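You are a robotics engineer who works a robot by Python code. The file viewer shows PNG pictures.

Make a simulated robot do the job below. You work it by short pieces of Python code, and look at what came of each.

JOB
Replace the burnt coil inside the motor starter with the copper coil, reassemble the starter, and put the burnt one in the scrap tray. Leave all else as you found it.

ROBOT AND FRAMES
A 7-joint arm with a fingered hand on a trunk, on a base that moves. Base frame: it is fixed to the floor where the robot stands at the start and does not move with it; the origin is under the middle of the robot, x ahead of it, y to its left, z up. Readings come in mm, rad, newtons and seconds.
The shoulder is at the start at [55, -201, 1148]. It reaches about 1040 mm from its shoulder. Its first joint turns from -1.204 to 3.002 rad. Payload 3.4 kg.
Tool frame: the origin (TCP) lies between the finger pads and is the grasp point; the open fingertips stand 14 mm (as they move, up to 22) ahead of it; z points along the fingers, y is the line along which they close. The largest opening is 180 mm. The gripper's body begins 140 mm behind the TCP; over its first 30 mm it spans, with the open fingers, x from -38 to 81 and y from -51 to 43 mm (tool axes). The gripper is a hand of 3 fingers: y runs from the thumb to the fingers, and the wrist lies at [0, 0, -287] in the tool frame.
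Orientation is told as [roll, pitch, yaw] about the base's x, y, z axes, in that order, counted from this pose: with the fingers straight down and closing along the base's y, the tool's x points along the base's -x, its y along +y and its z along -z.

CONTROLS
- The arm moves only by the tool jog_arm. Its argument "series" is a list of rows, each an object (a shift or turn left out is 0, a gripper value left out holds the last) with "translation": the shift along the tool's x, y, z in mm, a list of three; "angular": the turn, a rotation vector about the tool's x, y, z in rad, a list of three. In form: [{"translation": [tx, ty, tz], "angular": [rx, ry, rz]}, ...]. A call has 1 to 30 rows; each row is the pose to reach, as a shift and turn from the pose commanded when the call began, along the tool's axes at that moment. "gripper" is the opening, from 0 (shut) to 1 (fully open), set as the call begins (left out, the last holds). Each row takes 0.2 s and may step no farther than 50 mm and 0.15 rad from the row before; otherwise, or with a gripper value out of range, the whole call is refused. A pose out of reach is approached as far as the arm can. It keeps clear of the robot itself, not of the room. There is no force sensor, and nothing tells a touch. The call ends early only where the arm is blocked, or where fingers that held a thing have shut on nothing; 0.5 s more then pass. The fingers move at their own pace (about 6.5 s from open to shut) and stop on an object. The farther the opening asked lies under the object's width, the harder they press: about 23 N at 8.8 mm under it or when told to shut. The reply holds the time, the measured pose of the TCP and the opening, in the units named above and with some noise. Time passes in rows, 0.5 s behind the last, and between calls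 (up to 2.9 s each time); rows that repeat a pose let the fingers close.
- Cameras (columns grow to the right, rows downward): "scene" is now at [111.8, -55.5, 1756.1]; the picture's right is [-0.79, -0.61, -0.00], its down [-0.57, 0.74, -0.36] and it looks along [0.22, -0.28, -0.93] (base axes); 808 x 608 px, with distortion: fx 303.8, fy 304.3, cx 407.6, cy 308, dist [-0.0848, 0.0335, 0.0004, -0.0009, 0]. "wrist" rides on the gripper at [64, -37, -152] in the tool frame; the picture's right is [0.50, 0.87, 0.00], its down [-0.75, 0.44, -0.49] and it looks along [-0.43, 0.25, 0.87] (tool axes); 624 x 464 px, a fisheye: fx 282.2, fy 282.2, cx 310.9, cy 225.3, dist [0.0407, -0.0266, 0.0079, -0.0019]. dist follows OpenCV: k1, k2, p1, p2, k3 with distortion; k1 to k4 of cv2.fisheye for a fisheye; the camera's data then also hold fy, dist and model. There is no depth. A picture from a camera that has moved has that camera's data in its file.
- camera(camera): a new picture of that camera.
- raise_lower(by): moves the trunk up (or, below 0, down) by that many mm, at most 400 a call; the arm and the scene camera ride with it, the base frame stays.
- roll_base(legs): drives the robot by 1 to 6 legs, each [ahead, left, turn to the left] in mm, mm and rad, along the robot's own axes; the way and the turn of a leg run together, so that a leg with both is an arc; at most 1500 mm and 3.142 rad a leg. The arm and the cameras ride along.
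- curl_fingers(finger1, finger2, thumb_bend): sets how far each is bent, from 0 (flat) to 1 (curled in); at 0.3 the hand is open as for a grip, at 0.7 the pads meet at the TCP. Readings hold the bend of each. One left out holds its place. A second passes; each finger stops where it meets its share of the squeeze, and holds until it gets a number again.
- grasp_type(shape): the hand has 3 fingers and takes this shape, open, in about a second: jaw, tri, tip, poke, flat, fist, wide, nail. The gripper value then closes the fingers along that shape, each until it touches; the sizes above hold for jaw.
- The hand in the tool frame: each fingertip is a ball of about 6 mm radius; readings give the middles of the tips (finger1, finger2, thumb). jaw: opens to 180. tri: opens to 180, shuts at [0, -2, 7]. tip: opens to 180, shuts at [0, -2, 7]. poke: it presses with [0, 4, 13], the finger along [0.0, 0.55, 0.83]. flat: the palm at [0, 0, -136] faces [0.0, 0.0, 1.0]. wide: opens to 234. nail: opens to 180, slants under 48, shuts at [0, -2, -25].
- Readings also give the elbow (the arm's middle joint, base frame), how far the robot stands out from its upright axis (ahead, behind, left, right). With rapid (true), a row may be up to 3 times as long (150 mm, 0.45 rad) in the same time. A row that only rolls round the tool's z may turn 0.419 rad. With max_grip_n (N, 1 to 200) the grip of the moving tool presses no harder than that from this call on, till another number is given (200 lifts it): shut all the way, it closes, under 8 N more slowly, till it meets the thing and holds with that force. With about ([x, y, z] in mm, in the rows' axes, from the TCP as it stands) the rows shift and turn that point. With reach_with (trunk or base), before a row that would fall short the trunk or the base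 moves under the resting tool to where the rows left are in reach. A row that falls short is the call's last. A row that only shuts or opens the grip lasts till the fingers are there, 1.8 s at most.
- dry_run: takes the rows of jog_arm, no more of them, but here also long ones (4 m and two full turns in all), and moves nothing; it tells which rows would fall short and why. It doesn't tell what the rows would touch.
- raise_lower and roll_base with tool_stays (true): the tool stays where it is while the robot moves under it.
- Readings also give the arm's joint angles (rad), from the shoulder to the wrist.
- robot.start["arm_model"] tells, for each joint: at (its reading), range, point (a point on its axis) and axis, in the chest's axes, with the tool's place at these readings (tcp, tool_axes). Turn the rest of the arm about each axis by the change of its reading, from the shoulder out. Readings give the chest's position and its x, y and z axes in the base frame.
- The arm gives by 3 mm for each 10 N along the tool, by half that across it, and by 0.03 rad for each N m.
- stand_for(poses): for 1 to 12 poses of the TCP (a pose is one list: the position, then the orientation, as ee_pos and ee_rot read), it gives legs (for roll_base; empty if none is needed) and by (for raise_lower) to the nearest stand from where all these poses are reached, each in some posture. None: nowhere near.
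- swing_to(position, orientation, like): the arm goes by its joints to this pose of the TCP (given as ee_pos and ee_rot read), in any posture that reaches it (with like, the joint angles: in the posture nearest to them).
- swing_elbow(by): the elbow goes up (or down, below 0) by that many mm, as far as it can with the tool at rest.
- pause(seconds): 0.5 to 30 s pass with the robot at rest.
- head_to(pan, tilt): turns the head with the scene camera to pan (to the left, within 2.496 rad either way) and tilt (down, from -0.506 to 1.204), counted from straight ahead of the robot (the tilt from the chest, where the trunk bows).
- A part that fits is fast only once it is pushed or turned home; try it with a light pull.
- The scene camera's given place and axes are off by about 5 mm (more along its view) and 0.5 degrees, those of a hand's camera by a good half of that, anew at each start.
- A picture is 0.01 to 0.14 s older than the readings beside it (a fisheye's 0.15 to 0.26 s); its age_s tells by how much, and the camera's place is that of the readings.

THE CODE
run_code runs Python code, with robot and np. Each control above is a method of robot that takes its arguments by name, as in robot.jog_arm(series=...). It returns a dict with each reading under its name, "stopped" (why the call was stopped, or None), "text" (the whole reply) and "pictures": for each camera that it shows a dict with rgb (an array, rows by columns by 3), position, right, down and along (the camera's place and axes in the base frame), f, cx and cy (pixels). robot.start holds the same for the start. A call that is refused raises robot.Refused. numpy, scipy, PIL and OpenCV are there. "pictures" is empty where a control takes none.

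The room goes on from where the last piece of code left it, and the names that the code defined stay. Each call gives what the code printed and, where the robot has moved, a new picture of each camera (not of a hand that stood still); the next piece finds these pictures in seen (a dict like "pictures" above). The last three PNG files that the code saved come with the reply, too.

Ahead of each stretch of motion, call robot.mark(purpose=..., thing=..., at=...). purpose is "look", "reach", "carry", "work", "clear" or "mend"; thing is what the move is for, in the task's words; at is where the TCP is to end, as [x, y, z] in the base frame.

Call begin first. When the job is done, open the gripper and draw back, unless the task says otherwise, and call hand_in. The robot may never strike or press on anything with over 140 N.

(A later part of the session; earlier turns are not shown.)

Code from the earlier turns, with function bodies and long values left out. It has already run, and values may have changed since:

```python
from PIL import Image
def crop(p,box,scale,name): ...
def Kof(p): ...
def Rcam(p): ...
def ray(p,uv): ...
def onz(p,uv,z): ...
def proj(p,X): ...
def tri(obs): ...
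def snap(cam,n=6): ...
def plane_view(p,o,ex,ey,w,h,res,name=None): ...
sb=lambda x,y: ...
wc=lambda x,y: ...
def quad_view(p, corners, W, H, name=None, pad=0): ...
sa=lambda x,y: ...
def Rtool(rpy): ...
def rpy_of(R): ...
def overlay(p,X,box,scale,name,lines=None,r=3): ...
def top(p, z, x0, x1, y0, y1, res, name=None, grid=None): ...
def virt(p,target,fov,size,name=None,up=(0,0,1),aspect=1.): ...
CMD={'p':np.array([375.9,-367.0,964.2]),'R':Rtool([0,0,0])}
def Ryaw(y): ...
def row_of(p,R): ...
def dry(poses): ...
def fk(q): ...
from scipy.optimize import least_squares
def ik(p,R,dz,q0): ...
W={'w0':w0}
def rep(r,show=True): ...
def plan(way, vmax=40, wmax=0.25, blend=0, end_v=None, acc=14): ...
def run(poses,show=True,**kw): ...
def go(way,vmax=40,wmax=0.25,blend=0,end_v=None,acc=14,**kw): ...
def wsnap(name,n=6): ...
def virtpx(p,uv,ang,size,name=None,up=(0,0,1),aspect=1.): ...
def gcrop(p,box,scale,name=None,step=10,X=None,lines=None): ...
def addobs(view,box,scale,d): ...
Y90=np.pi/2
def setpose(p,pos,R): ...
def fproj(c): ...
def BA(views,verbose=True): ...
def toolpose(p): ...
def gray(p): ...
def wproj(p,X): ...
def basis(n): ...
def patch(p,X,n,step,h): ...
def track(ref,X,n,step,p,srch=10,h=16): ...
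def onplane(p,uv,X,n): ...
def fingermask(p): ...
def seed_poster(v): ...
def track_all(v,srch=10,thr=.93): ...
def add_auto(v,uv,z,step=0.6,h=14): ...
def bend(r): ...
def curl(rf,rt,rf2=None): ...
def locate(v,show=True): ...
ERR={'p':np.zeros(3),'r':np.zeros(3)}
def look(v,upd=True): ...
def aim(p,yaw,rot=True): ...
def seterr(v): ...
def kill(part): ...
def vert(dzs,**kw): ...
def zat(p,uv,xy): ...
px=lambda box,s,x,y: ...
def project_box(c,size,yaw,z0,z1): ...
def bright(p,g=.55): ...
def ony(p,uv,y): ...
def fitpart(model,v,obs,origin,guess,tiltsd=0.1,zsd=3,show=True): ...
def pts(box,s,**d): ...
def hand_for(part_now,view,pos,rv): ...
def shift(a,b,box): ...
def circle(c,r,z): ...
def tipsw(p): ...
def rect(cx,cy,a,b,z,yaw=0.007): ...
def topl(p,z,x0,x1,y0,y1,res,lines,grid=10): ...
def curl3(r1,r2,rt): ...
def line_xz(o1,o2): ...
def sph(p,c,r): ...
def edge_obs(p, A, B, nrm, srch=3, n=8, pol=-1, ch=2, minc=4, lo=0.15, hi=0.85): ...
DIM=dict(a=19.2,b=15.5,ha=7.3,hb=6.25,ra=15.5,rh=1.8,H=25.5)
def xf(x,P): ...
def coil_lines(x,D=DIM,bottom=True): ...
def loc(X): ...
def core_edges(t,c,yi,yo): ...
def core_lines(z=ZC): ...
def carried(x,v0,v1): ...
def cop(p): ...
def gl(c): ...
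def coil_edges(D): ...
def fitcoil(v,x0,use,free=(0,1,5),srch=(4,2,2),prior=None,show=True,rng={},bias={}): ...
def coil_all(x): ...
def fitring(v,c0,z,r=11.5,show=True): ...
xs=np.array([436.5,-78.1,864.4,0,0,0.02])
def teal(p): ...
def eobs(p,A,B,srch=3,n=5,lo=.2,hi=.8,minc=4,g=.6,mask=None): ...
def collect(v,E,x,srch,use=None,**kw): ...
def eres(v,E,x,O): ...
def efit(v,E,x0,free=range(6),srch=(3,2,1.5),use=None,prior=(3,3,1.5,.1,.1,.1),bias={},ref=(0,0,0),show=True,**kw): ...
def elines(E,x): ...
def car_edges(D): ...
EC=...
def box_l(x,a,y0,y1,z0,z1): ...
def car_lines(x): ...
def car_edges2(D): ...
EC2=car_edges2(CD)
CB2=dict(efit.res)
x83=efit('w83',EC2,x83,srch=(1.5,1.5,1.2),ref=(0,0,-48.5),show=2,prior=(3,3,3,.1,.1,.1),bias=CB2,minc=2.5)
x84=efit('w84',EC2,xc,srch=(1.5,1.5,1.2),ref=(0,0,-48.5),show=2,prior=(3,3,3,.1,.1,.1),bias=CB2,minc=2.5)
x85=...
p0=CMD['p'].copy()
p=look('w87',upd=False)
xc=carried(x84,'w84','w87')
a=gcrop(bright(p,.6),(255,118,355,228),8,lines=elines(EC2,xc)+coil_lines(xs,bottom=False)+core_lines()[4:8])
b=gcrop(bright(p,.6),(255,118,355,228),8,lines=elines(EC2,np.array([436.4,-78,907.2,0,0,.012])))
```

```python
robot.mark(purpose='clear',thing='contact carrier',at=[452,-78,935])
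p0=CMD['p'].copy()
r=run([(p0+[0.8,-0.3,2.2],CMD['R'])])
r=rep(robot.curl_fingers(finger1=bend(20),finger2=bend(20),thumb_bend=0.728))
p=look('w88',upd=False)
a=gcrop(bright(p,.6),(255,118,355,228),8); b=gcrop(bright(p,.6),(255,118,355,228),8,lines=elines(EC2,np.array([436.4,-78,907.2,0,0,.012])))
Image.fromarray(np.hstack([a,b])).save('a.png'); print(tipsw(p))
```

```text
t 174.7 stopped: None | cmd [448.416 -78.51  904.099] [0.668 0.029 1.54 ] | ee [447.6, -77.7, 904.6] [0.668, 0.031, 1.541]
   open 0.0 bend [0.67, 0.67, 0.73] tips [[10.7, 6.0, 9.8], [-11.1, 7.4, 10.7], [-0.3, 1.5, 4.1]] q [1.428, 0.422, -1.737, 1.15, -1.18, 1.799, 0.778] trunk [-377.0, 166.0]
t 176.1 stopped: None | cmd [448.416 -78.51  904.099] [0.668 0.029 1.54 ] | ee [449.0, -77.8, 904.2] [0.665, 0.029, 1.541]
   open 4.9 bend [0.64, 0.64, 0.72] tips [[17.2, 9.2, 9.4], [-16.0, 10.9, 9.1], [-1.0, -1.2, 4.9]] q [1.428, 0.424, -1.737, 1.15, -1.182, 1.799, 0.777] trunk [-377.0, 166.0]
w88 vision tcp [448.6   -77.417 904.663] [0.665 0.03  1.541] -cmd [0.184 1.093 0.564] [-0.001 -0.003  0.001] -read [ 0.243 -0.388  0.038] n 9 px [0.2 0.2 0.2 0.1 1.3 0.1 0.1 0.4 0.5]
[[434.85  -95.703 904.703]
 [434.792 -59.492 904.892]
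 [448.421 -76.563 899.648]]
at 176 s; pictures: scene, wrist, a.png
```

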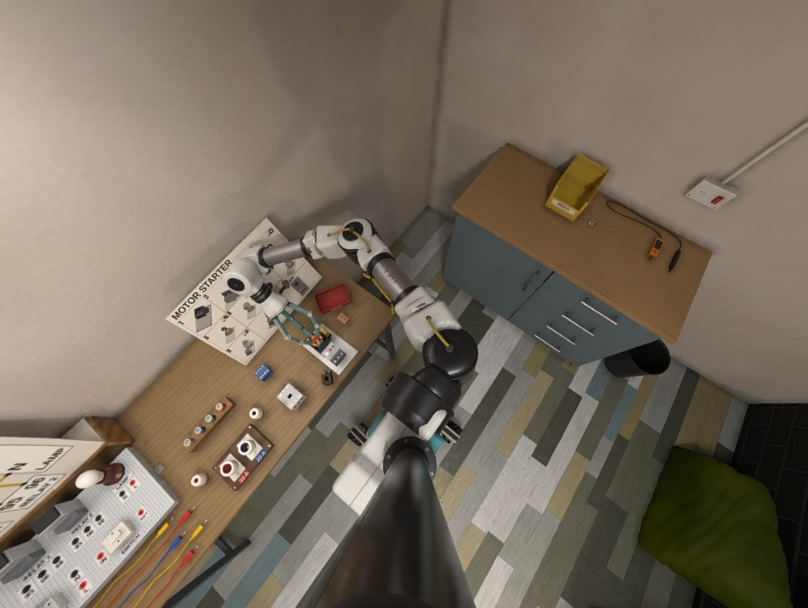

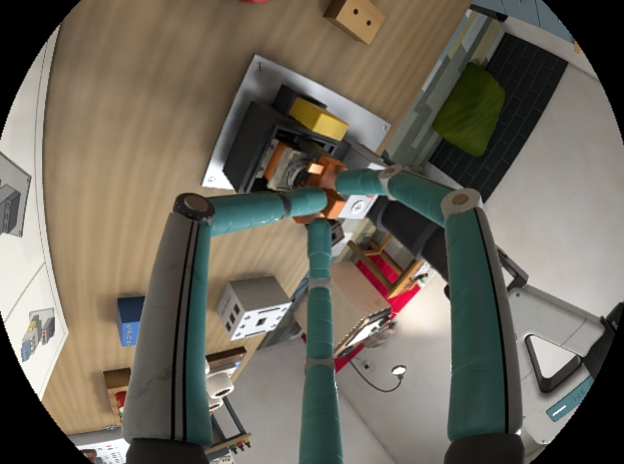

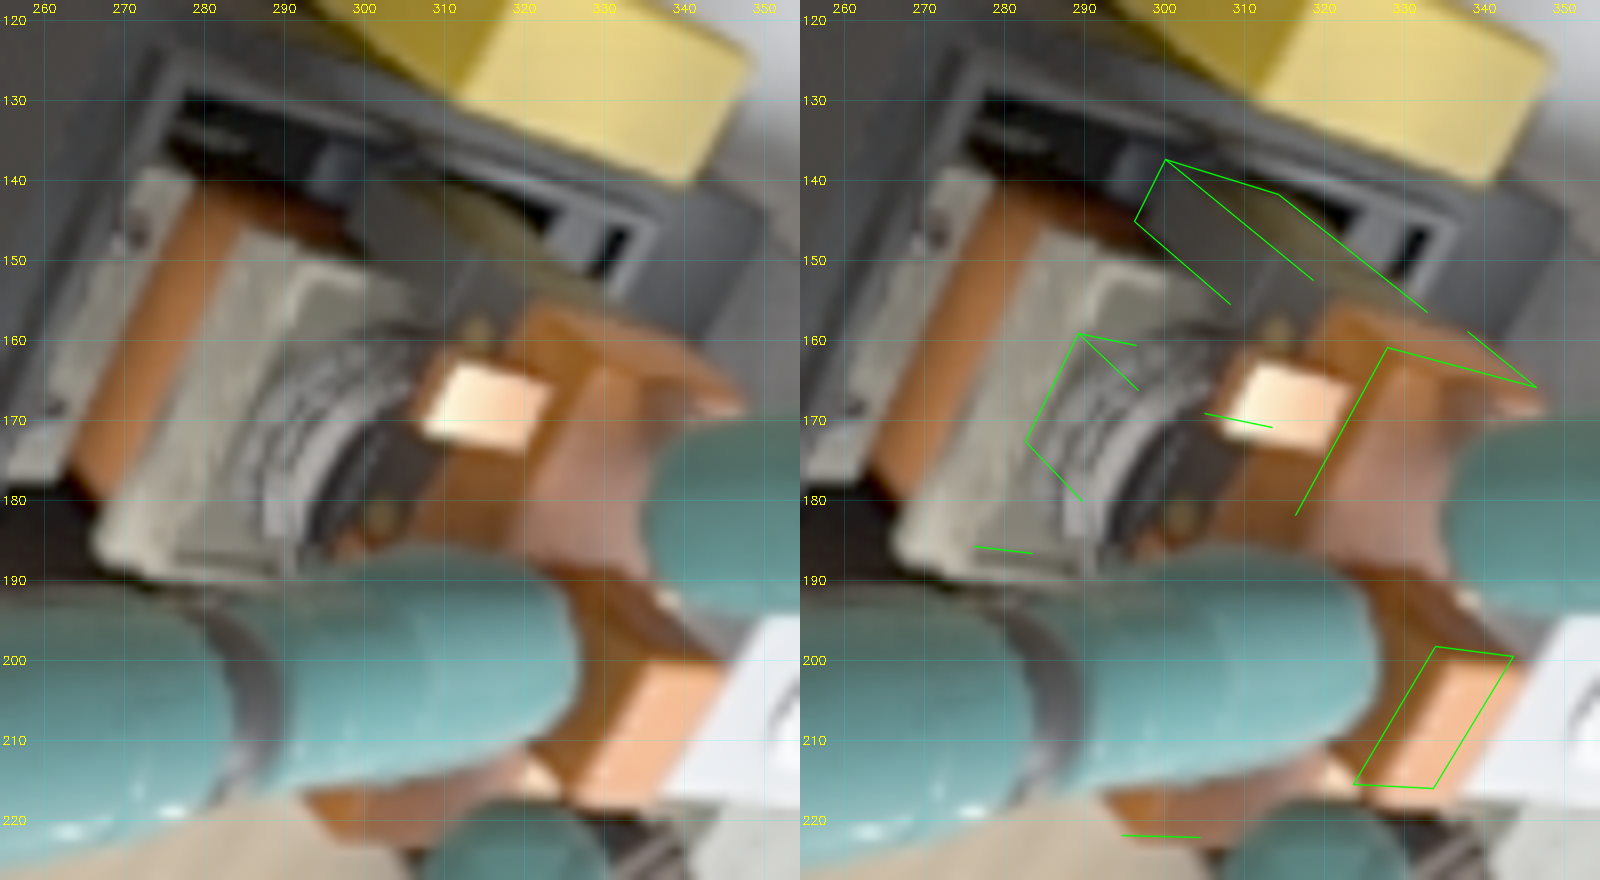

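```python
ERR['p']=np.array([-0.5,0.6,0.5]); ERR['r']=np.array([-0.001,-0.003,0.001])
p0=CMD['p'].copy()
ps=plan([(p0+[2,0,22],CMD['R']),aim([425,-55,938],Y90)],vmax=22,wmax=0.13,blend=8,acc=8,end_v=8)
print(np.round([q for q,_ in ps]))
r=run(ps+[ps[-1]]*2)
p=look('w89')
UT=[k for k in EC if k not in('lR','lF','lB')]
x89=efit('w89',EC,[436.25,-77.5,907.5,0,0,.012],free=(0,1,2,5),use=UT,show=2)
x89b=efit('w89',EC,x89,use=UT,ref=(0,0,-48.5))
gcrop(bright(p,.6),(240,90,370,220),9,'a.png',lines=elines(EC,x89)+coil_lines(xs,bottom=False)[:1]);
```

```text
[[449. -79. 909.]
 [450. -78. 920.]
 [447. -76. 928.]
 [443. -71. 930.]
 [438. -67. 932.]
 [434. -63. 934.]
 [429. -59. 936.]
 [427. -57. 937.]
 [426. -56. 938.]]
t 178.8 stopped: None | cmd [425.5 -55.6 937.5] [ 0.003 -0.001  1.57 ] | ee [425.1, -56.6, 939.0] [0.001, 0.001, 1.57]
   open 8.2 bend [0.63, 0.63, 0.72] tips [[19.2, 10.8, 7.2], [-19.3, 11.1, 8.6], [-1.0, -1.2, 4.9]] q [1.602, 0.627, -1.691, 1.913, -1.606, 1.463, 1.29] trunk [-377.0, 166.0]
w89 vision tcp [425.169 -55.581 938.342] [ 0.001 -0.001  1.572] -cmd [-0.331  0.019  0.842] [-0.    -0.002  0.002] -read [ 0.294  0.72  -0.314] n 18 px [0.  0.  0.  0.  0.1 0.  0.  0.1 0.1 0.1 0.2 0.2 0.2 0.1 0.  0.1 0.  0.2]
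w89 [435.46 -77.58 908.37] [0.    0.    0.003] ref [435.46 -77.58 908.37] n 118 {'sR': 0.4, 'sB': 0.61, 'sRb': -0.3, 'sV': 0.09, 'bR': -0.21, 'bL': 0.02, 'bF': -0.49, 'eRB': -0.41, 'l_RB': -0.0, 'r_RB': -0.1, 'eRF': 0.02, 'l_RF': 0.19, 'r_RF': -0.01, 'eMB': -0.21, 'l_MB': -0.01, 'r_MB': -0.41, 'eMF': 0.12, 'l_MF': 0.21, 'r_MF': 0.1, 'eLB': -0.0, 'l_LB': 0.08, 'r_LB': 0.38, 'eLF': 0.22, 'l_LF': -0.18, 'r_LF': -0.09}
w89 [435.21 -77.4  908.96] [-0.016 -0.017  0.001] ref [436.04 -78.15 860.47] n 123 0.19
at 179 s; pictures: scene, wrist, a.png
```

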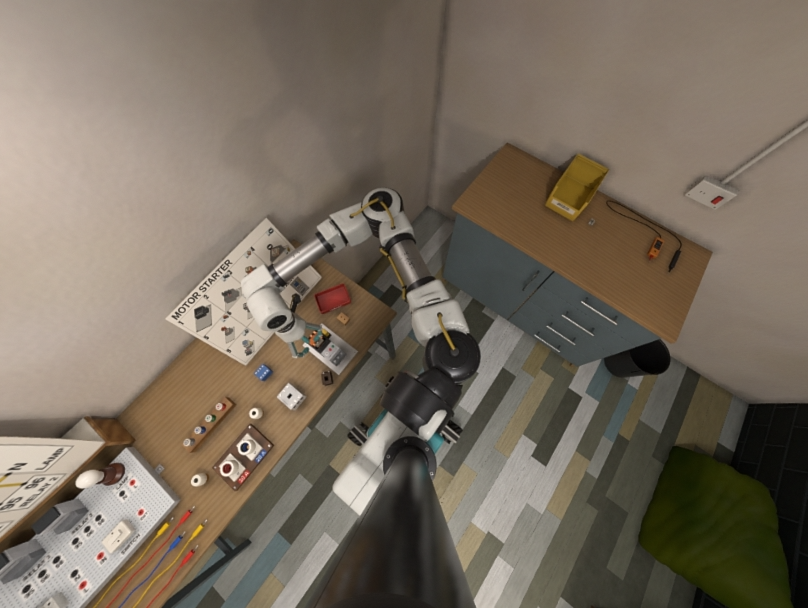

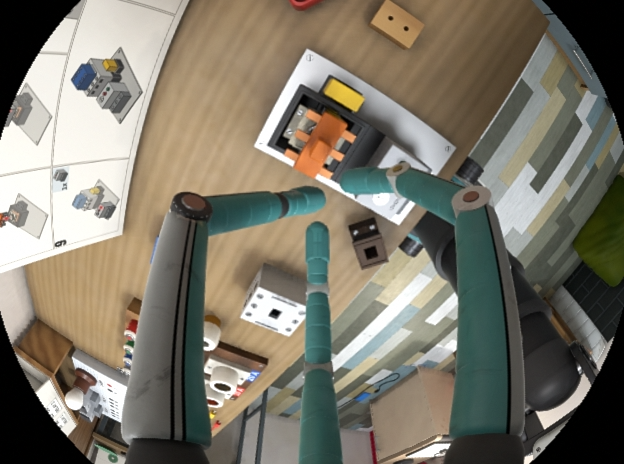

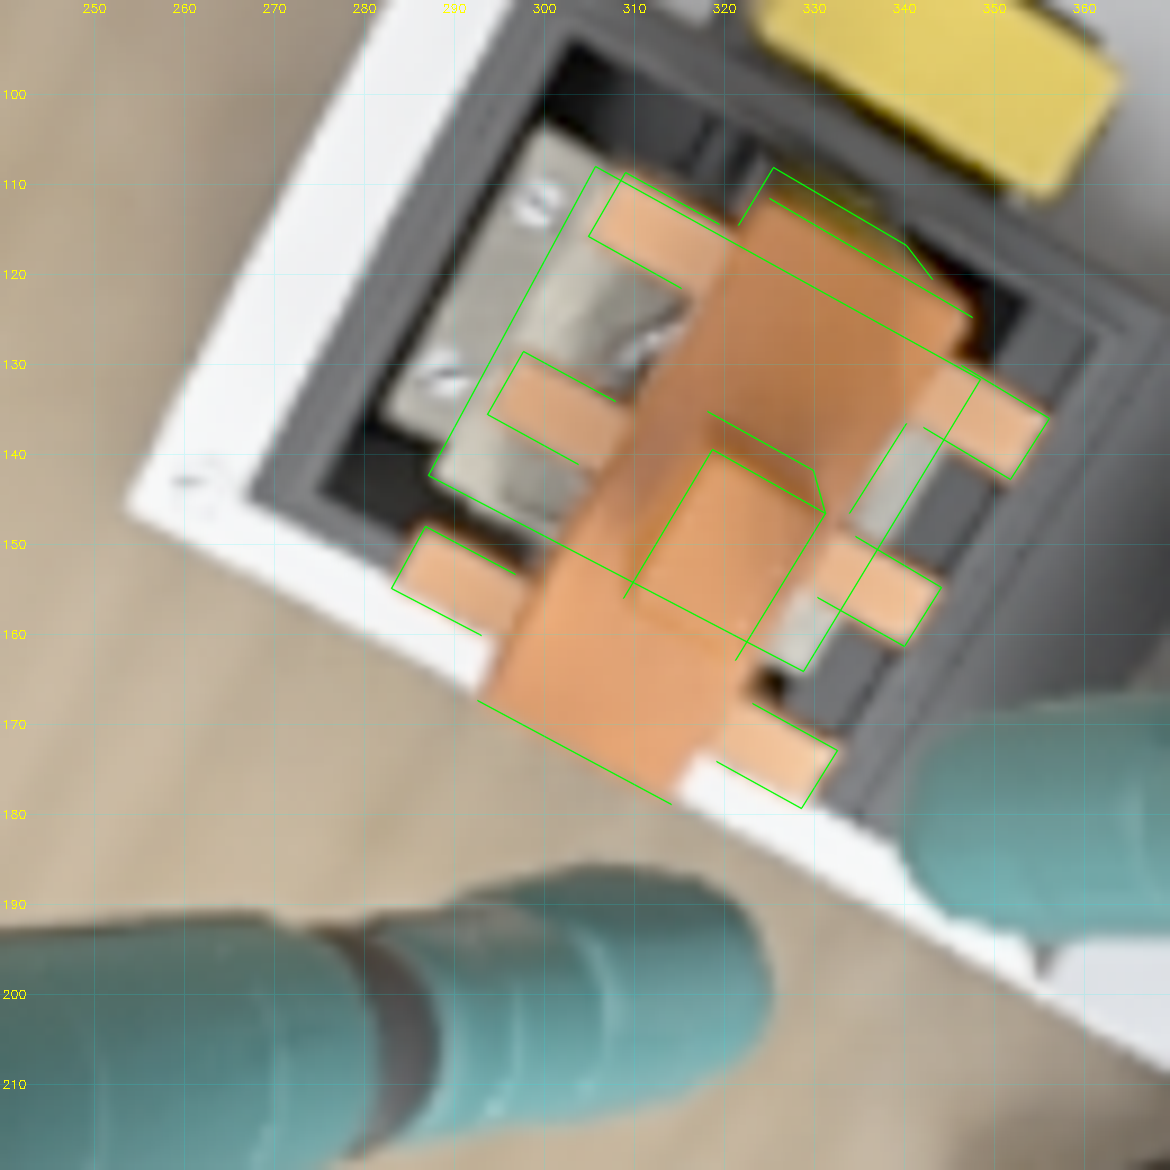

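```python
def jfit(items,x0,free=range(6),srch=(2,1.5,1.5),ref=(0,0,0)):
    x=np.array(x0,float); free=list(free)
    for sr in srch:
        OO=[collect(v,E,x,sr,use) for v,E,use in items]
        def f(z):
            y=x.copy(); y[free]=z; return np.concatenate([eres(v,E,y,O) for (v,E,_),O in zip(items,OO)])/.25
        s=least_squares(f,x[free],loss='cauchy',f_scale=1.5); x[free]=s.x
    print([i[0] for i in items],np.round(x[:3],2),np.round(x[3:],4),'ref',np.round(xf(x,ref),2),len(s.fun),np.median(np.abs(s.fun))*.25); return x
E88=dict(EC2); E88.update({k:EC[k] for k in('eRB','r_RB')})
xcar=jfit([('w89',EC,UT),('w88',E88,['sR','sL','sB','sF','bR','bB','bV','lR','lF','lB','l_RB','eRB','r_RB'])],x89,ref=(0,0,-48.5))
jfit([('w17',EC,UT),('w18',EC,UT)],[436.4,-78,907.3,0,0,0.01],ref=(0,0,-48.5))
ims=[]
for v,c in [('w10',(436,-78,890)),('w11',(436,-78,890)),('w16',(379,115,850)),('w79',(379,115,850))]:
    p=W[v]; u=wproj(p,np.array([c],float))[0]; b=(int(u[0])-80,max(0,int(u[1])-75),int(u[0])+80,max(0,int(u[1])-75)+150)
    print(v,b,toolpose(p)[0]); ims.append(gcrop(p,b,4))
Image.fromarray(np.vstack([np.hstack(ims[:2]),np.hstack(ims[2:])])).save('a.png')
for v in['w12','w13','w14','w15']: print(v,toolpose(W[v])[0],W[v]['tips'].tolist())
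```

```text
['w89', 'w88'] [435.24 -77.52 908.44] [-0.004 -0.013  0.005] ref [435.89 -77.74 859.94] 183 0.2817120914157272
['w17', 'w18'] [436.33 -77.85 907.67] [-0.007 -0.006  0.005] ref [436.6  -78.21 859.18] 215 0.2088762086091014
w10 (198, 89, 358, 239) [406.771 -79.689 926.759]
w11 (197, 101, 357, 251) [408.136 -77.05  897.265]
w16 (195, 98, 355, 248) [349.49  115.54  861.392]
w79 (307, 244, 467, 394) [515.662  25.55  890.132]
w12 [408.258 -77.111 894.843] [[13.5, 9.2, 8.7], [-13.5, 9.1, 8.3], [0.2, -64.3, 7.5]]
w13 [409.016 -77.009 915.728] [[13.5, 9.2, 8.7], [-13.5, 9.1, 8.3], [0.2, -64.3, 7.5]]
w14 [390.528  -2.4   986.912] [[13.5, 9.2, 8.7], [-13.5, 9.1, 8.3], [0.2, -64.3, 7.5]]
w15 [348.759 116.876 861.511] [[13.5, 9.2, 8.7], [-13.5, 9.1, 8.3], [0.2, -64.3, 7.5]]
at 179 s; pictures: a.png
```

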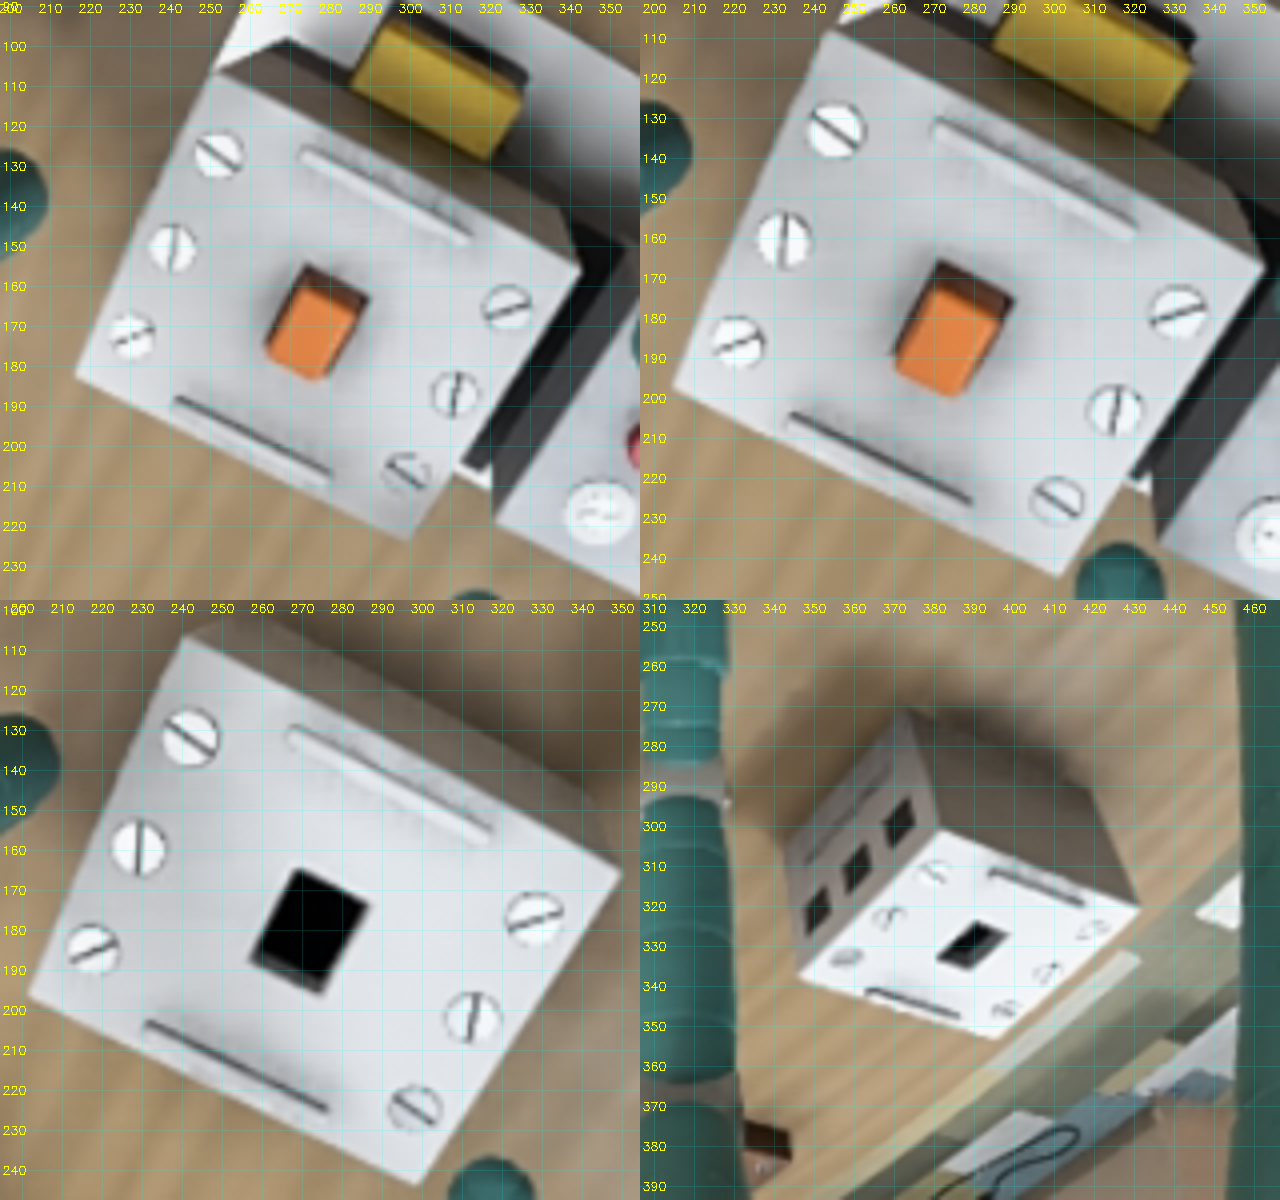

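```python
ims=[]
for v in('w25','w80','w79'):
    ims.append(top(bright(W[v],.55),865,395,475,-120,-40,7,grid=10))
Image.fromarray(np.hstack(ims)).save('a.png')
ECo={k:v[:2] for k,v in coil_edges(DIM).items()}
H4=['hF','hB','hR','hL']
jfit([('w72',ECo,H4+['fF','fL','fB']),('w73',ECo,H4+['fF','fR']),('w74',ECo,H4+['fF']),('w79',ECo,['fF','fR']),('w80',ECo,['fF','fR'])],xs)
for v in('w38','w39','w40','w41','w42'): print(v,toolpose(W[v])[0])
jfit([('w40',ECo,H4+['fF','fL']),('w38',ECo,H4+['fF','fR']),('w25',ECo,['fF','fR'])],xs);
```

```text
['w72', 'w73', 'w74', 'w79', 'w80'] [436.47 -78.15 864.36] [0.011 0.009 0.019] ref [436.47 -78.15 864.36] 109 0.20479245388940281
w38 [430.672  19.159 805.445]
w39 [435.838 -92.703 898.941]
w40 [436.222 -93.087 896.802]
w41 [436.652 -92.558 874.876]
w42 [436.079 -92.935 874.772]
['w40', 'w38', 'w25'] [436.43 -78.09 863.39] [-0.028  0.078 -0.028] ref [436.43 -78.09 863.39] 42 0.1967284395903629
at 179 s; pictures: a.png
```

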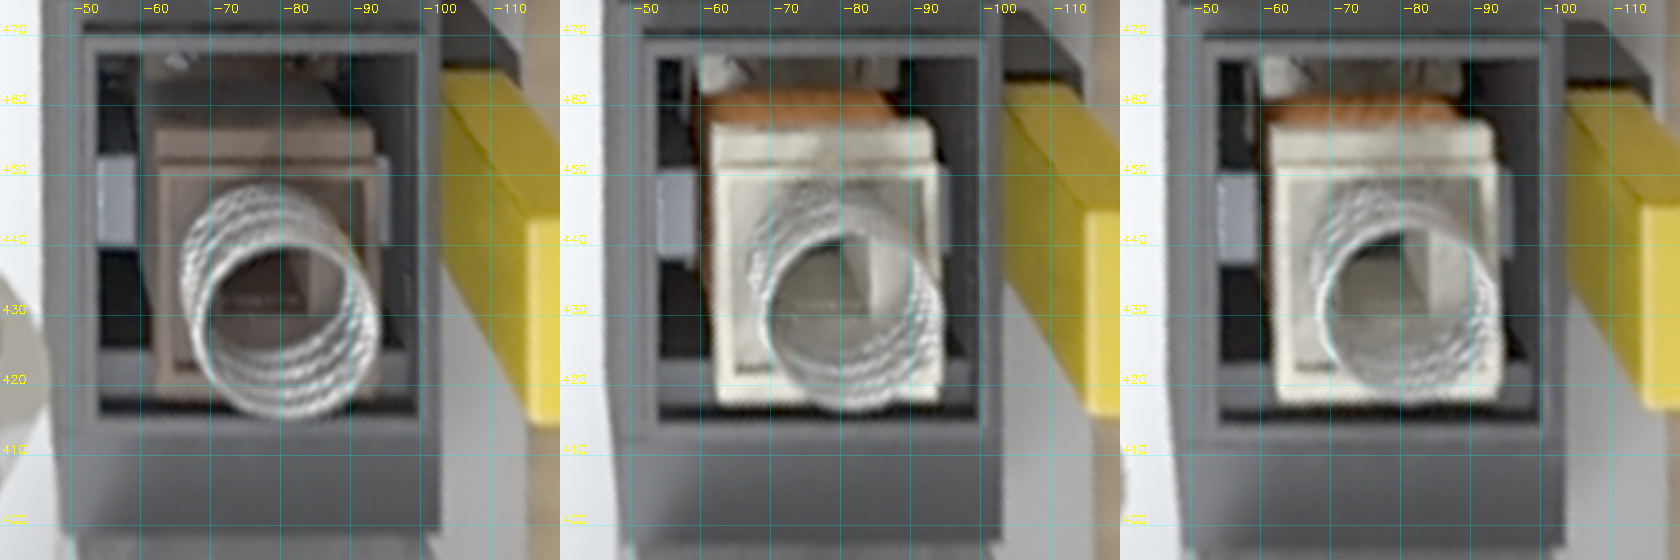

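```python
VD=dict(a=33,b=29,ha=5.5,hb=7.3,H=46.2,ra=15,rb=23)
def cov_edges(D):
    a,b,ha,hb,H,ra,rb=[D[k] for k in VD]
    return {'F':((-a,-b,0),(-a,b,0)),'B':((a,-b,0),(a,b,0)),'R':((-a,-b,0),(a,-b,0)),'L':((-a,b,0),(a,b,0)),
      'F1':((-a,-b,0),(-a,-b+10,0)),'F2':((-a,b-10,0),(-a,b,0)),'B1':((a,-b,0),(a,-b+12,0)),'B2':((a,b-12,0),(a,b,0)),
      'hF':((-ha,-hb,0),(-ha,hb-2,0)),'hB':((ha,-hb,0),(ha,hb-2,0)),'hR':((-ha,-hb,0),(ha,-hb,0)),
      'bR':((-a,-b,-H),(a,-b,-H)),'vF':((-a,-b,0),(-a,-b,-H)),'vB':((a,-b,0),(a,-b,-H))}
EV=cov_edges(VD); OUT=['F','B','R','L','F1','F2','B1','B2']; HOL=['hF','hB','hR']
xv=efit('w89',EV,[379,115,865.8,0,0,0],free=(0,1,5),use=OUT+HOL)
xv=efit('w16',EV,xv,free=(0,1,5),use=OUT+HOL,show=2)
GV=np.array([xv[0]-28.2,xv[1]+0.6,861.0])
robot.mark(purpose='reach',thing='grey cover',at=[float(v) for v in GV])
ps=plan([aim([375,60,925],Y90+xv[5]),aim(GV+[0,0,30],Y90+xv[5])],vmax=35,blend=30,acc=12,end_v=8)
r=run(ps,gripper=0.29)
r=curl(None,74)
p=look('w90')
xv=efit('w90',EV,xv,free=(0,1,5),use=OUT+HOL,show=2)
gcrop(bright(p,.8),(180,80,400,260),5,'a.png',lines=elines(EV,xv),X=tipsw(p)); print(tipsw(p))
```

```text
w89 [380.45 114.16 865.8 ] [0.    0.    0.012] ref [380.45 114.16 865.8 ] n 47 0.17
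w16 [379.56 113.93 865.8 ] [0.   0.   0.01] ref [379.56 113.93 865.8 ] n 55 {'F': -0.48, 'B': 0.37, 'R': 0.56, 'L': -0.18, 'F1': -0.24, 'F2': -0.65, 'B1': 0.36, 'B2': 0.24, 'hF': -1.0, 'hB': 0.2, 'hR': -0.07}
t 181.3 stopped: None | cmd [351.687 114.513 890.158] [ 0.001 -0.     1.578] | ee [352.4, 114.7, 890.7] [0.004, 0.003, 1.582]
   open 51.1 bend [0.58, 0.59, 0.58] tips [[28.5, 16.0, 7.9], [-27.5, 15.5, 8.0], [0.3, -31.9, 6.7]] q [1.517, 0.157, -1.723, 1.792, -1.684, 1.431, 1.641] trunk [-377.0, 166.0]
t 182.2 stopped: None | cmd [351.687 114.513 890.158] [ 0.001 -0.     1.578] | ee [352.3, 114.8, 890.7] [0.004, 0.001, 1.582]
   open 80.6 bend [0.58, 0.59, 0.39] tips [[28.5, 16.0, 7.9], [-27.5, 15.5, 8.0], [0.1, -75.1, 6.3]] q [1.515, 0.157, -1.723, 1.792, -1.684, 1.431, 1.641] trunk [-377.0, 166.0]
no landmarks
w90 vision tcp [351.033 115.044 890.641] [-0.     0.     1.581] -cmd [-0.654  0.531  0.483] [-0.001 -0.002  0.002] -read [0. 0. 0.] n 0 px 
w90 [380.05 114.19 865.8 ] [0.    0.    0.006] ref [380.05 114.19 865.8 ] n 55 {'F': -0.29, 'B': 0.21, 'R': 0.3, 'L': -0.2, 'F1': -0.19, 'F2': -0.29, 'B1': 0.21, 'B2': 0.21, 'hF': -0.69, 'hB': 0.31, 'hR': -0.1}
[[334.477  84.89  883.597]
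 [334.387 143.863 883.482]
 [427.845 115.711 885.192]]
at 182 s; pictures: scene, wrist, a.png
```

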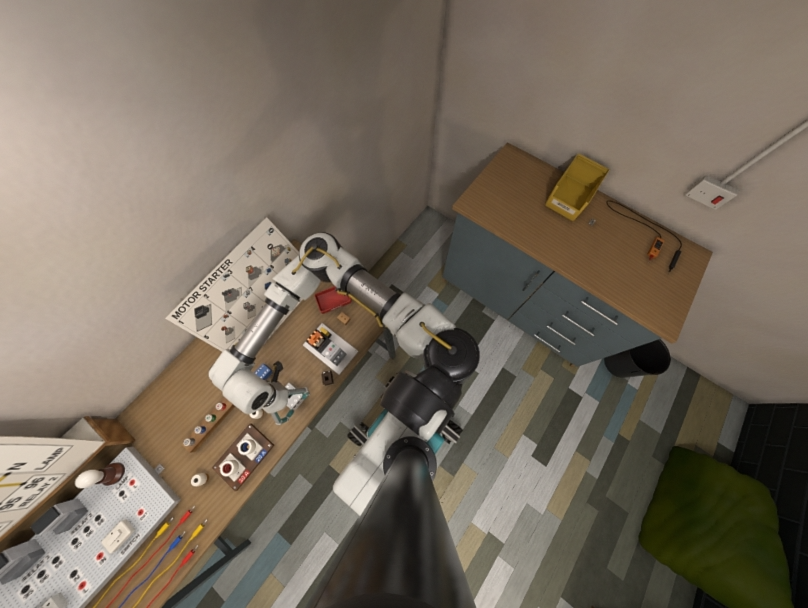

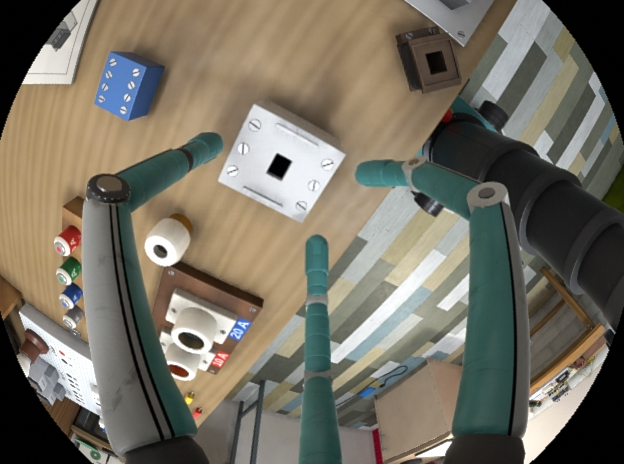

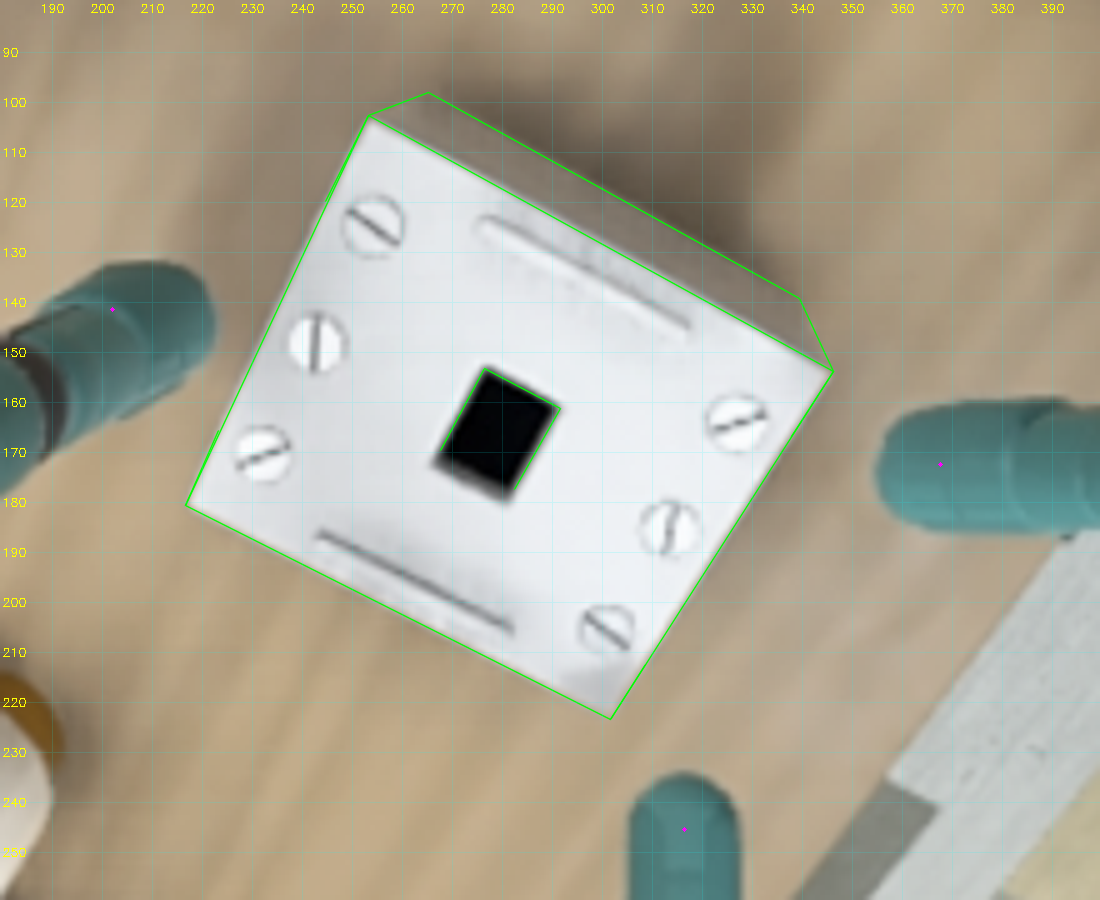

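```python
GV=np.array([xv[0]-27.9,xv[1]-0.1,860.6]); ERR['p']=np.array([-0.4,0.5,0.5])
ps=plan([aim(GV,Y90+0.008)],vmax=14,acc=10,end_v=5)
r=run(ps+[ps[-1]])
p=look('w91',upd=False)
x91=efit('w91',EV,xv,free=(0,1,2,5),use=OUT+HOL+['bR','vF'],show=2)
t,Rt=toolpose(p); print('cover in tool',Rt.T@(x91[:3]-t))
for v in('w11','w12'):
    x_=efit(v,EV,[436.1,-78.4,900,0,0,.007],free=(0,1,2,5),use=OUT,show=2); t,Rt=toolpose(W[v]); print('cover in tool',Rt.T@(x_[:3]-t))
```

```text
t 183.6 stopped: None | cmd [352.546 113.592 860.1  ] [ 0.002 -0.001  1.576] | ee [352.1, 114.4, 860.9] [0.004, 0.003, 1.582]
   open 81.1 bend [0.58, 0.59, 0.39] tips [[28.5, 16.0, 7.9], [-27.5, 15.5, 8.0], [0.0, -75.7, 7.5]] q [1.475, 0.157, -1.758, 1.772, -1.73, 1.398, 1.63] trunk [-377.0, 166.0]
no landmarks
w91 vision tcp [352.168 113.874 861.19 ] [0.002 0.001 1.58 ] -cmd [-0.378  0.281  1.09 ] [-0.002  0.     0.004] -read [0. 0. 0.] n 0 px 
w91 [380.01 114.6  864.08] [0.    0.    0.007] ref [380.01 114.6  864.08] n 61 {'F': 0.01, 'B': 0.01, 'R': -0.01, 'L': -0.01, 'F1': 0.11, 'F2': 0.01, 'B1': -0.09, 'B2': 0.01, 'hF': -0.69, 'hB': 0.21, 'hR': -0.31, 'bR': 0.09, 'vF': 0.58}
cover in tool [ -0.453 -27.842  -2.939]
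w11 [436.32 -78.25 900.44] [0.    0.    0.002] ref [436.32 -78.25 900.44] n 40 {'F': 0.07, 'B': -0.0, 'R': 0.07, 'L': -0.14, 'F1': 0.18, 'F2': -0.13, 'B1': -0.29, 'B2': 0.19}
cover in tool [  1.304 -28.19   -3.108]
w12 [436.37 -78.32 899.95] [0.    0.    0.005] ref [436.37 -78.32 899.95] n 28 {'F': 0.45, 'B': 0.1, 'R': 0.03, 'L': -0.12, 'F1': 0.19, 'F2': -0.18, 'B1': -0.12, 'B2': 0.0}
cover in tool [  1.318 -28.101  -5.12 ]
at 184 s; pictures: scene, wrist
```

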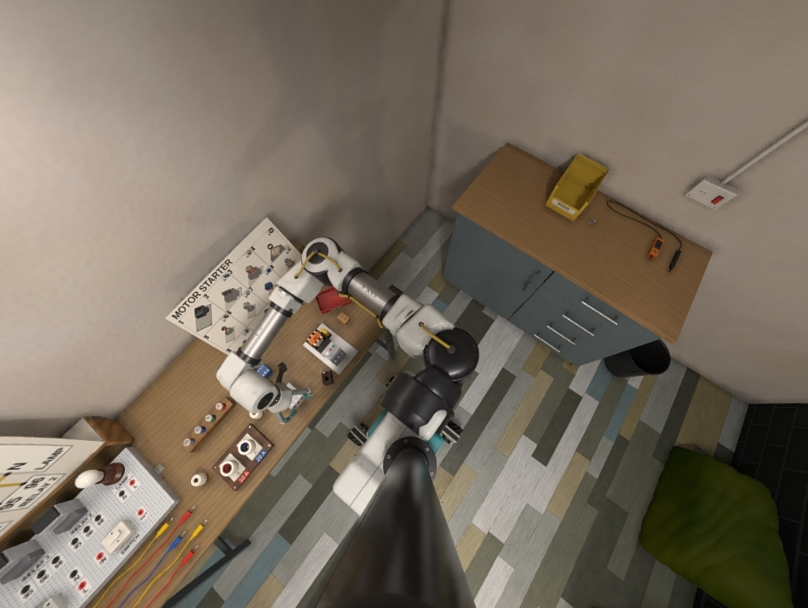

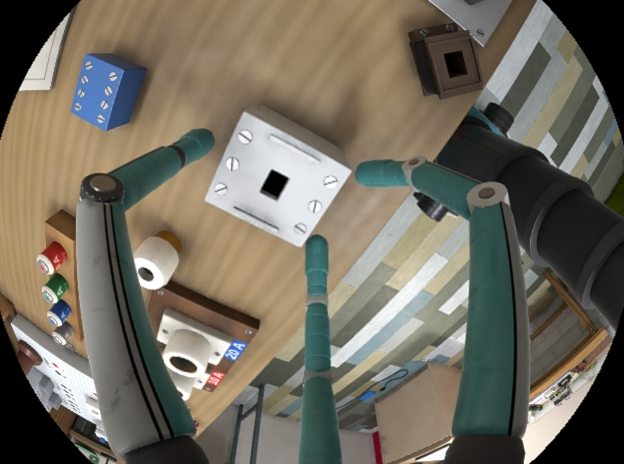

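```python
r=curl(14,56)
p=look('w92',upd=False)
UV=OUT+HOL+['bR','vF']
x92=efit('w92',EV,xv,free=(0,1,2,5),use=UV,show=2); VB=dict(efit.res)
t,Rt=toolpose(p); print('cover in tool',Rt.T@(x92[:3]-t))
tt=np.array(r['fingertips']); ok=abs(np.hypot(*tt[2,:2])-64.3)<2.5 and abs(tt[:,2]-8).max()<2
print(ok)
if ok:
    tp,Rh=hand_for(x92,'w92',[435.9,-77.9,966],[0,0,0.005]); print(tp,rpy_of(Rh))
    robot.mark(purpose='carry',thing='grey cover',at=[float(tp[0]),float(tp[1]),895.])
    ERR['p']=np.array([-0.5,0.6,0.5]); ERR['r']=np.array([0,-0.002,0.002])
    p0=CMD['p'].copy()
    ps=plan([(p0+[0,0,70],CMD['R']),aim([380,20,968],Rh),aim(tp+[0,0,3],Rh)],vmax=34,blend=35,acc=8,end_v=6)
    print(np.round([q for q,_ in ps]))
    r=run(ps+[ps[-1]]*2)
    p=look('w93')
    xc=carried(x92,'w92','w93'); print(xc,xf(xc,(0,0,-46.2)))
    x93=efit('w93',EV,xc,use=UV,bias=VB,show=2,ref=(0,0,-46.2))
    gcrop(bright(p,.8),(180,60,400,260),5,'a.png',lines=elines(EV,x93));
```

```text
t 184.9 stopped: None | cmd [352.546 113.592 860.1  ] [ 0.002 -0.001  1.576] | ee [352.1, 114.4, 860.5] [0.004, 0.003, 1.582]
   open 59.2 bend [0.67, 0.68, 0.44] tips [[11.9, 5.5, 7.5], [-11.2, 5.6, 5.8], [-0.6, -68.7, 5.7]] q [1.475, 0.157, -1.758, 1.77, -1.73, 1.398, 1.63] trunk [-377.0, 166.0]
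no landmarks
w92 vision tcp [352.164 113.892 860.812] [0.003 0.001 1.58 ] -cmd [-0.383  0.3    0.712] [-0.002  0.001  0.004] -read [0. 0. 0.] n 0 px 
w92 [379.72 113.71 866.24] [0.    0.    0.028] ref [379.72 113.71 866.24] n 24 {'B': -1.2, 'R': 0.24, 'L': 0.09, 'B1': 0.22, 'B2': 0.26, 'hR': -0.19, 'bR': -0.17}
cover in tool [  0.447 -27.539  -5.495]
False
at 185 s; pictures: scene, wrist
```

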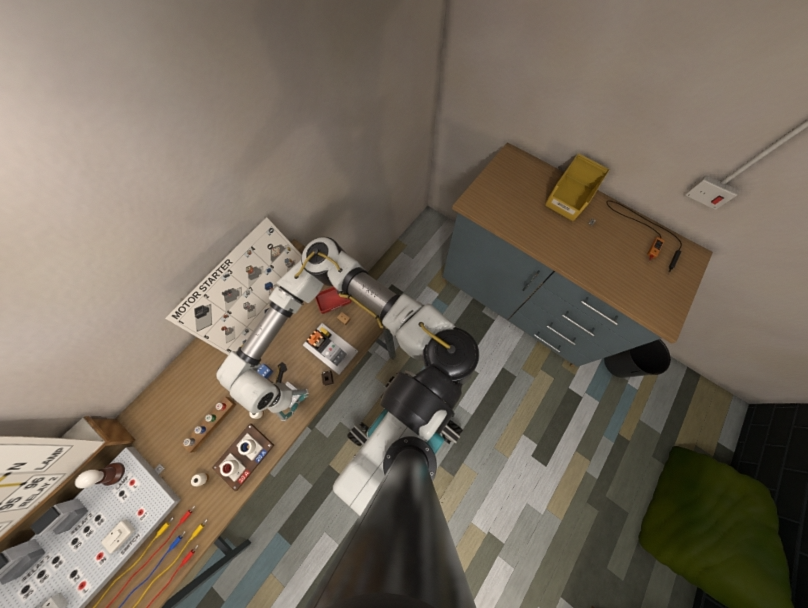

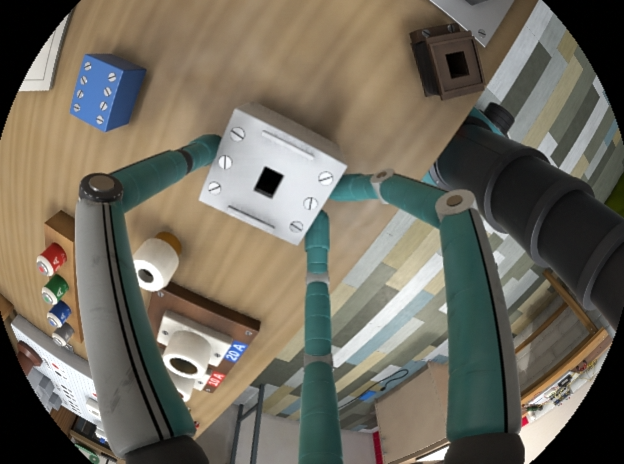

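```python
x92=efit('w92',EV,xv+[4,0,0,0,0,0],free=(0,1,2,5),use=UV,show=2,srch=(4,3,2,1.5)); 
efit('w91',EV,x91,free=(0,1,2,5),use=UV,show=False); VB=dict(efit.res)
robot.mark(purpose='carry',thing='grey cover',at=[404,-78,895.])
r=vert([1,4,9,15,20,23,23])
p=look('w93',upd=False)
xc=carried(x92,'w92','w93'); print(xc,xf(xc,(0,0,-46.2)))
x93=efit('w93',EV,xc,use=UV,bias=VB,show=2,ref=(0,0,-46.2),srch=(5,3,2,1.5))
t,Rt=toolpose(p); print('cover in tool',Rt.T@(x93[:3]-t))
gcrop(bright(p,.8),(180,80,400,260),5,'a.png',lines=elines(EV,x93),X=tipsw(p));
```

```text
w92 [383.67 113.83 866.2 ] [0.    0.    0.029] ref [383.67 113.83 866.2 ] n 51 {'F': 0.2, 'B': 0.09, 'R': 0.22, 'L': 0.03, 'F1': 0.2, 'F2': -0.15, 'B1': -0.12, 'B2': 0.09, 'hF': -0.51, 'hB': 0.19, 'hR': -0.18, 'bR': -0.09}
t 186.6 stopped: None | cmd [352.546 113.592 883.1  ] [ 0.002 -0.001  1.576] | ee [353.5, 113.7, 884.7] [0.004, 0.001, 1.582]
   open 59.2 bend [0.67, 0.68, 0.44] tips [[11.9, 5.5, 7.5], [-11.2, 5.6, 5.8], [-0.6, -68.7, 5.7]] q [1.51, 0.162, -1.737, 1.787, -1.691, 1.417, 1.634] trunk [-377.0, 166.0]
no landmarks
w93 vision tcp [353.138 113.563 884.764] [0.003 0.001 1.579] -cmd [ 0.591 -0.029  1.664] [-0.002  0.001  0.003] -read [0. 0. 0.] n 0 px 
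[384.641 113.469 890.15   -0.      0.      0.028] [384.634 113.469 843.95 ]
w93 [385.83 113.19 890.75] [0.007 0.022 0.032] ref [384.81 113.47 844.56] n 56 {'F': 0.11, 'B': -0.05, 'R': 0.1, 'L': 0.12, 'F1': 0.03, 'F2': -0.22, 'B1': -0.02, 'B2': 0.15, 'hF': 1.31, 'hB': -0.61, 'hR': -0.58, 'bR': -0.02, 'vF': 0.12}
cover in tool [  0.65  -32.675  -6.071]
at 187 s; pictures: scene, wrist, a.png
```

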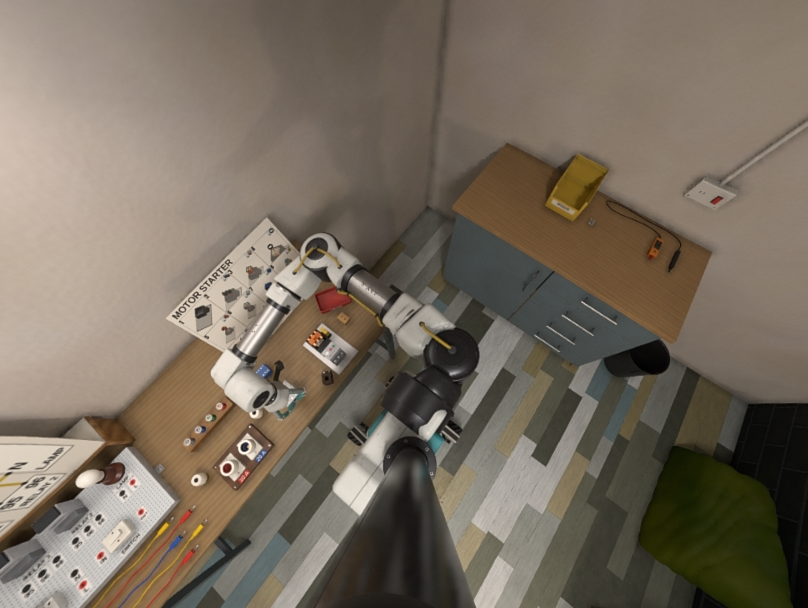

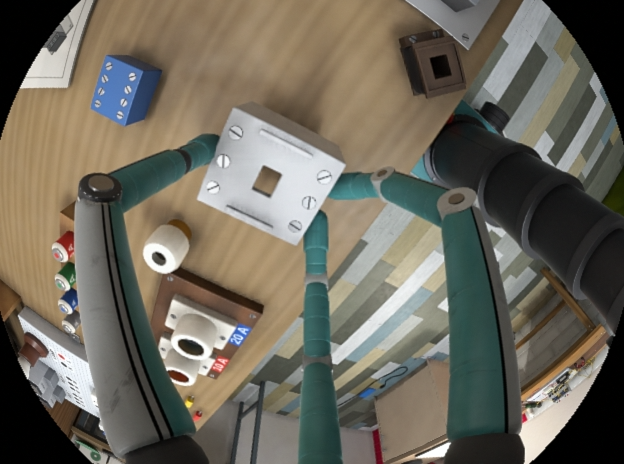

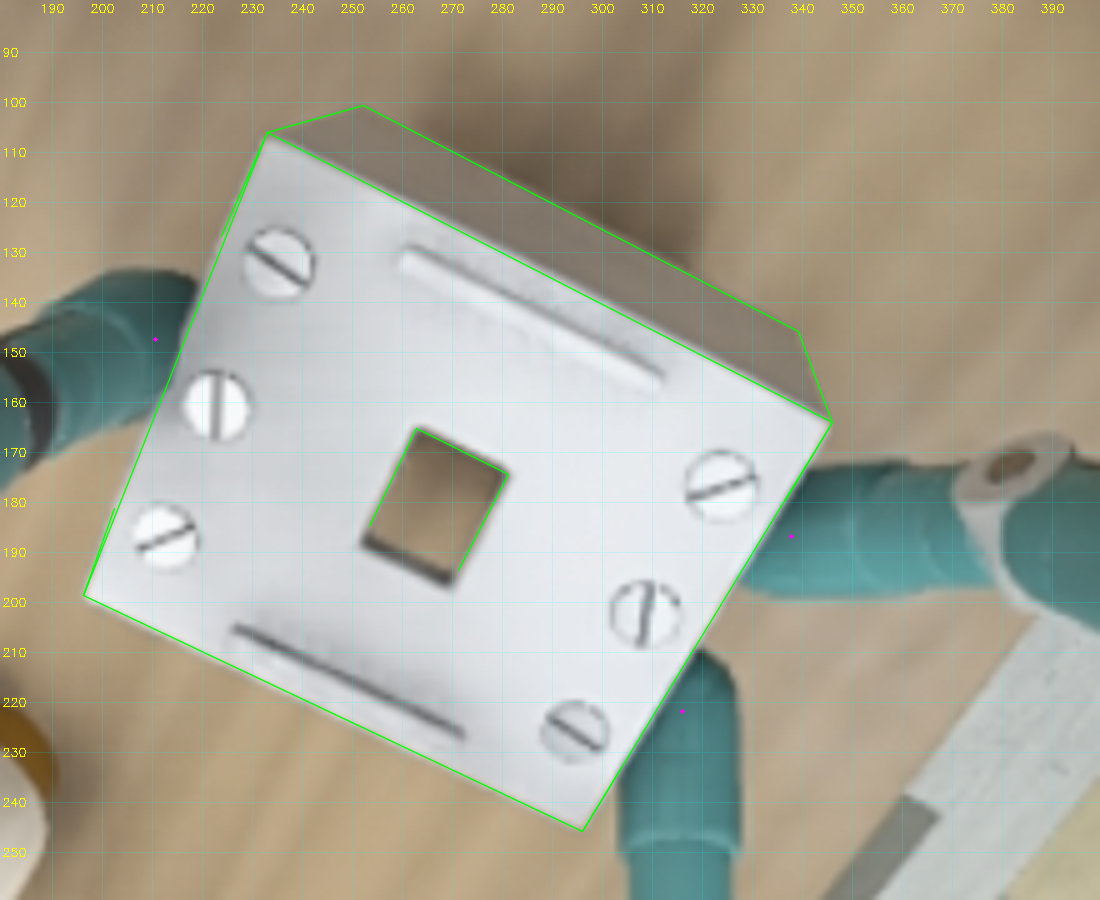

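```python
UV2=OUT+['bR','vF']
x93=efit('w93',EV,x93,use=UV2+['vB'],bias=VB,show=2,ref=(0,0,-46.2))
tp,Rh=hand_for(x93,'w93',[435.9,-77.9,965],[0,0,0.005]); print(tp,rpy_of(Rh))
ERR['p']=np.array([-0.5,0.6,0.5]); ERR['r']=np.array([0,-0.002,0.002])
p0=CMD['p'].copy()
ps=plan([(p0+[0,-5,45],CMD['R']),aim([380,20,965],Rh),aim(tp,Rh)],vmax=34,blend=35,acc=8,end_v=6)
print(np.round([q for q,_ in ps]))
r=run(ps+[ps[-1]]*2)
p=look('w94')
xc=carried(x93,'w93','w94'); print(xc,xf(xc,(0,0,-46.2)))
x94=efit('w94',EV,xc,use=UV2+['vB'],bias=VB,show=2,ref=(0,0,-46.2),srch=(2,1.5))
gcrop(bright(p,.8),(180,60,400,260),5,'a.png',lines=elines(EV,x94)+elines(EC,xcar)[:3]);
```

```text
w93 [385.81 113.28 890.72] [0.005 0.024 0.032] ref [384.7  113.48 844.54] n 46 {'F': 0.08, 'B': -0.14, 'R': -0.07, 'L': 0.02, 'F1': -0.01, 'F2': -0.23, 'B1': -0.04, 'B2': 0.07, 'bR': -0.01, 'vF': 0.04, 'vB': -0.09}
[403.399 -76.763 958.255] [-0.021  0.006  1.552]
[[353. 113. 888.]
 [353. 112. 900.]
 [353. 107. 919.]
 [359.  89. 936.]
 [368.  59. 948.]
 [377.  29. 959.]
 [386.  -2. 962.]
 [392. -29. 961.]
 [397. -50. 960.]
 [401. -65. 959.]
 [403. -74. 958.]
 [404. -77. 958.]]
t 189.5 stopped: None | cmd [403.899 -77.363 957.755] [-0.019  0.006  1.55 ] | ee [404.4, -77.7, 960.5] [-0.019, 0.01, 1.552]
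   open 59.2 bend [0.67, 0.68, 0.44] tips [[11.9, 5.5, 7.5], [-11.2, 5.6, 5.8], [-0.6, -68.7, 5.7]] q [1.635, 0.691, -1.677, 2.021, -1.599, 1.494, 1.349] trunk [-377.0, 166.0]
w94 vision tcp [403.307 -76.357 959.983] [-0.019  0.008  1.554] -cmd [-0.591  1.005  2.228] [-0.002  0.     0.005] -read [-0.688  0.766 -0.361] n 18 px [0.1 0.1 0.1 0.1 0.  0.1 0.1 0.1 0.  0.  0.1 0.1 0.  0.  0.1 0.  0.1 0.1]
[435.827 -77.397 966.653  -0.002   0.002   0.008] [435.717 -77.509 920.454]
w94 [435.89 -77.33 966.72] [-0.009  0.006  0.007] ref [435.62 -77.75 920.53] n 44 {'F': 0.14, 'B': -0.13, 'R': -0.02, 'L': 0.2, 'F1': -0.51, 'F2': -0.12, 'B1': 0.4, 'B2': -0.03, 'bR': -0.03, 'vF': -0.12, 'vB': -0.0}
at 190 s; pictures: scene, wrist, a.png
```

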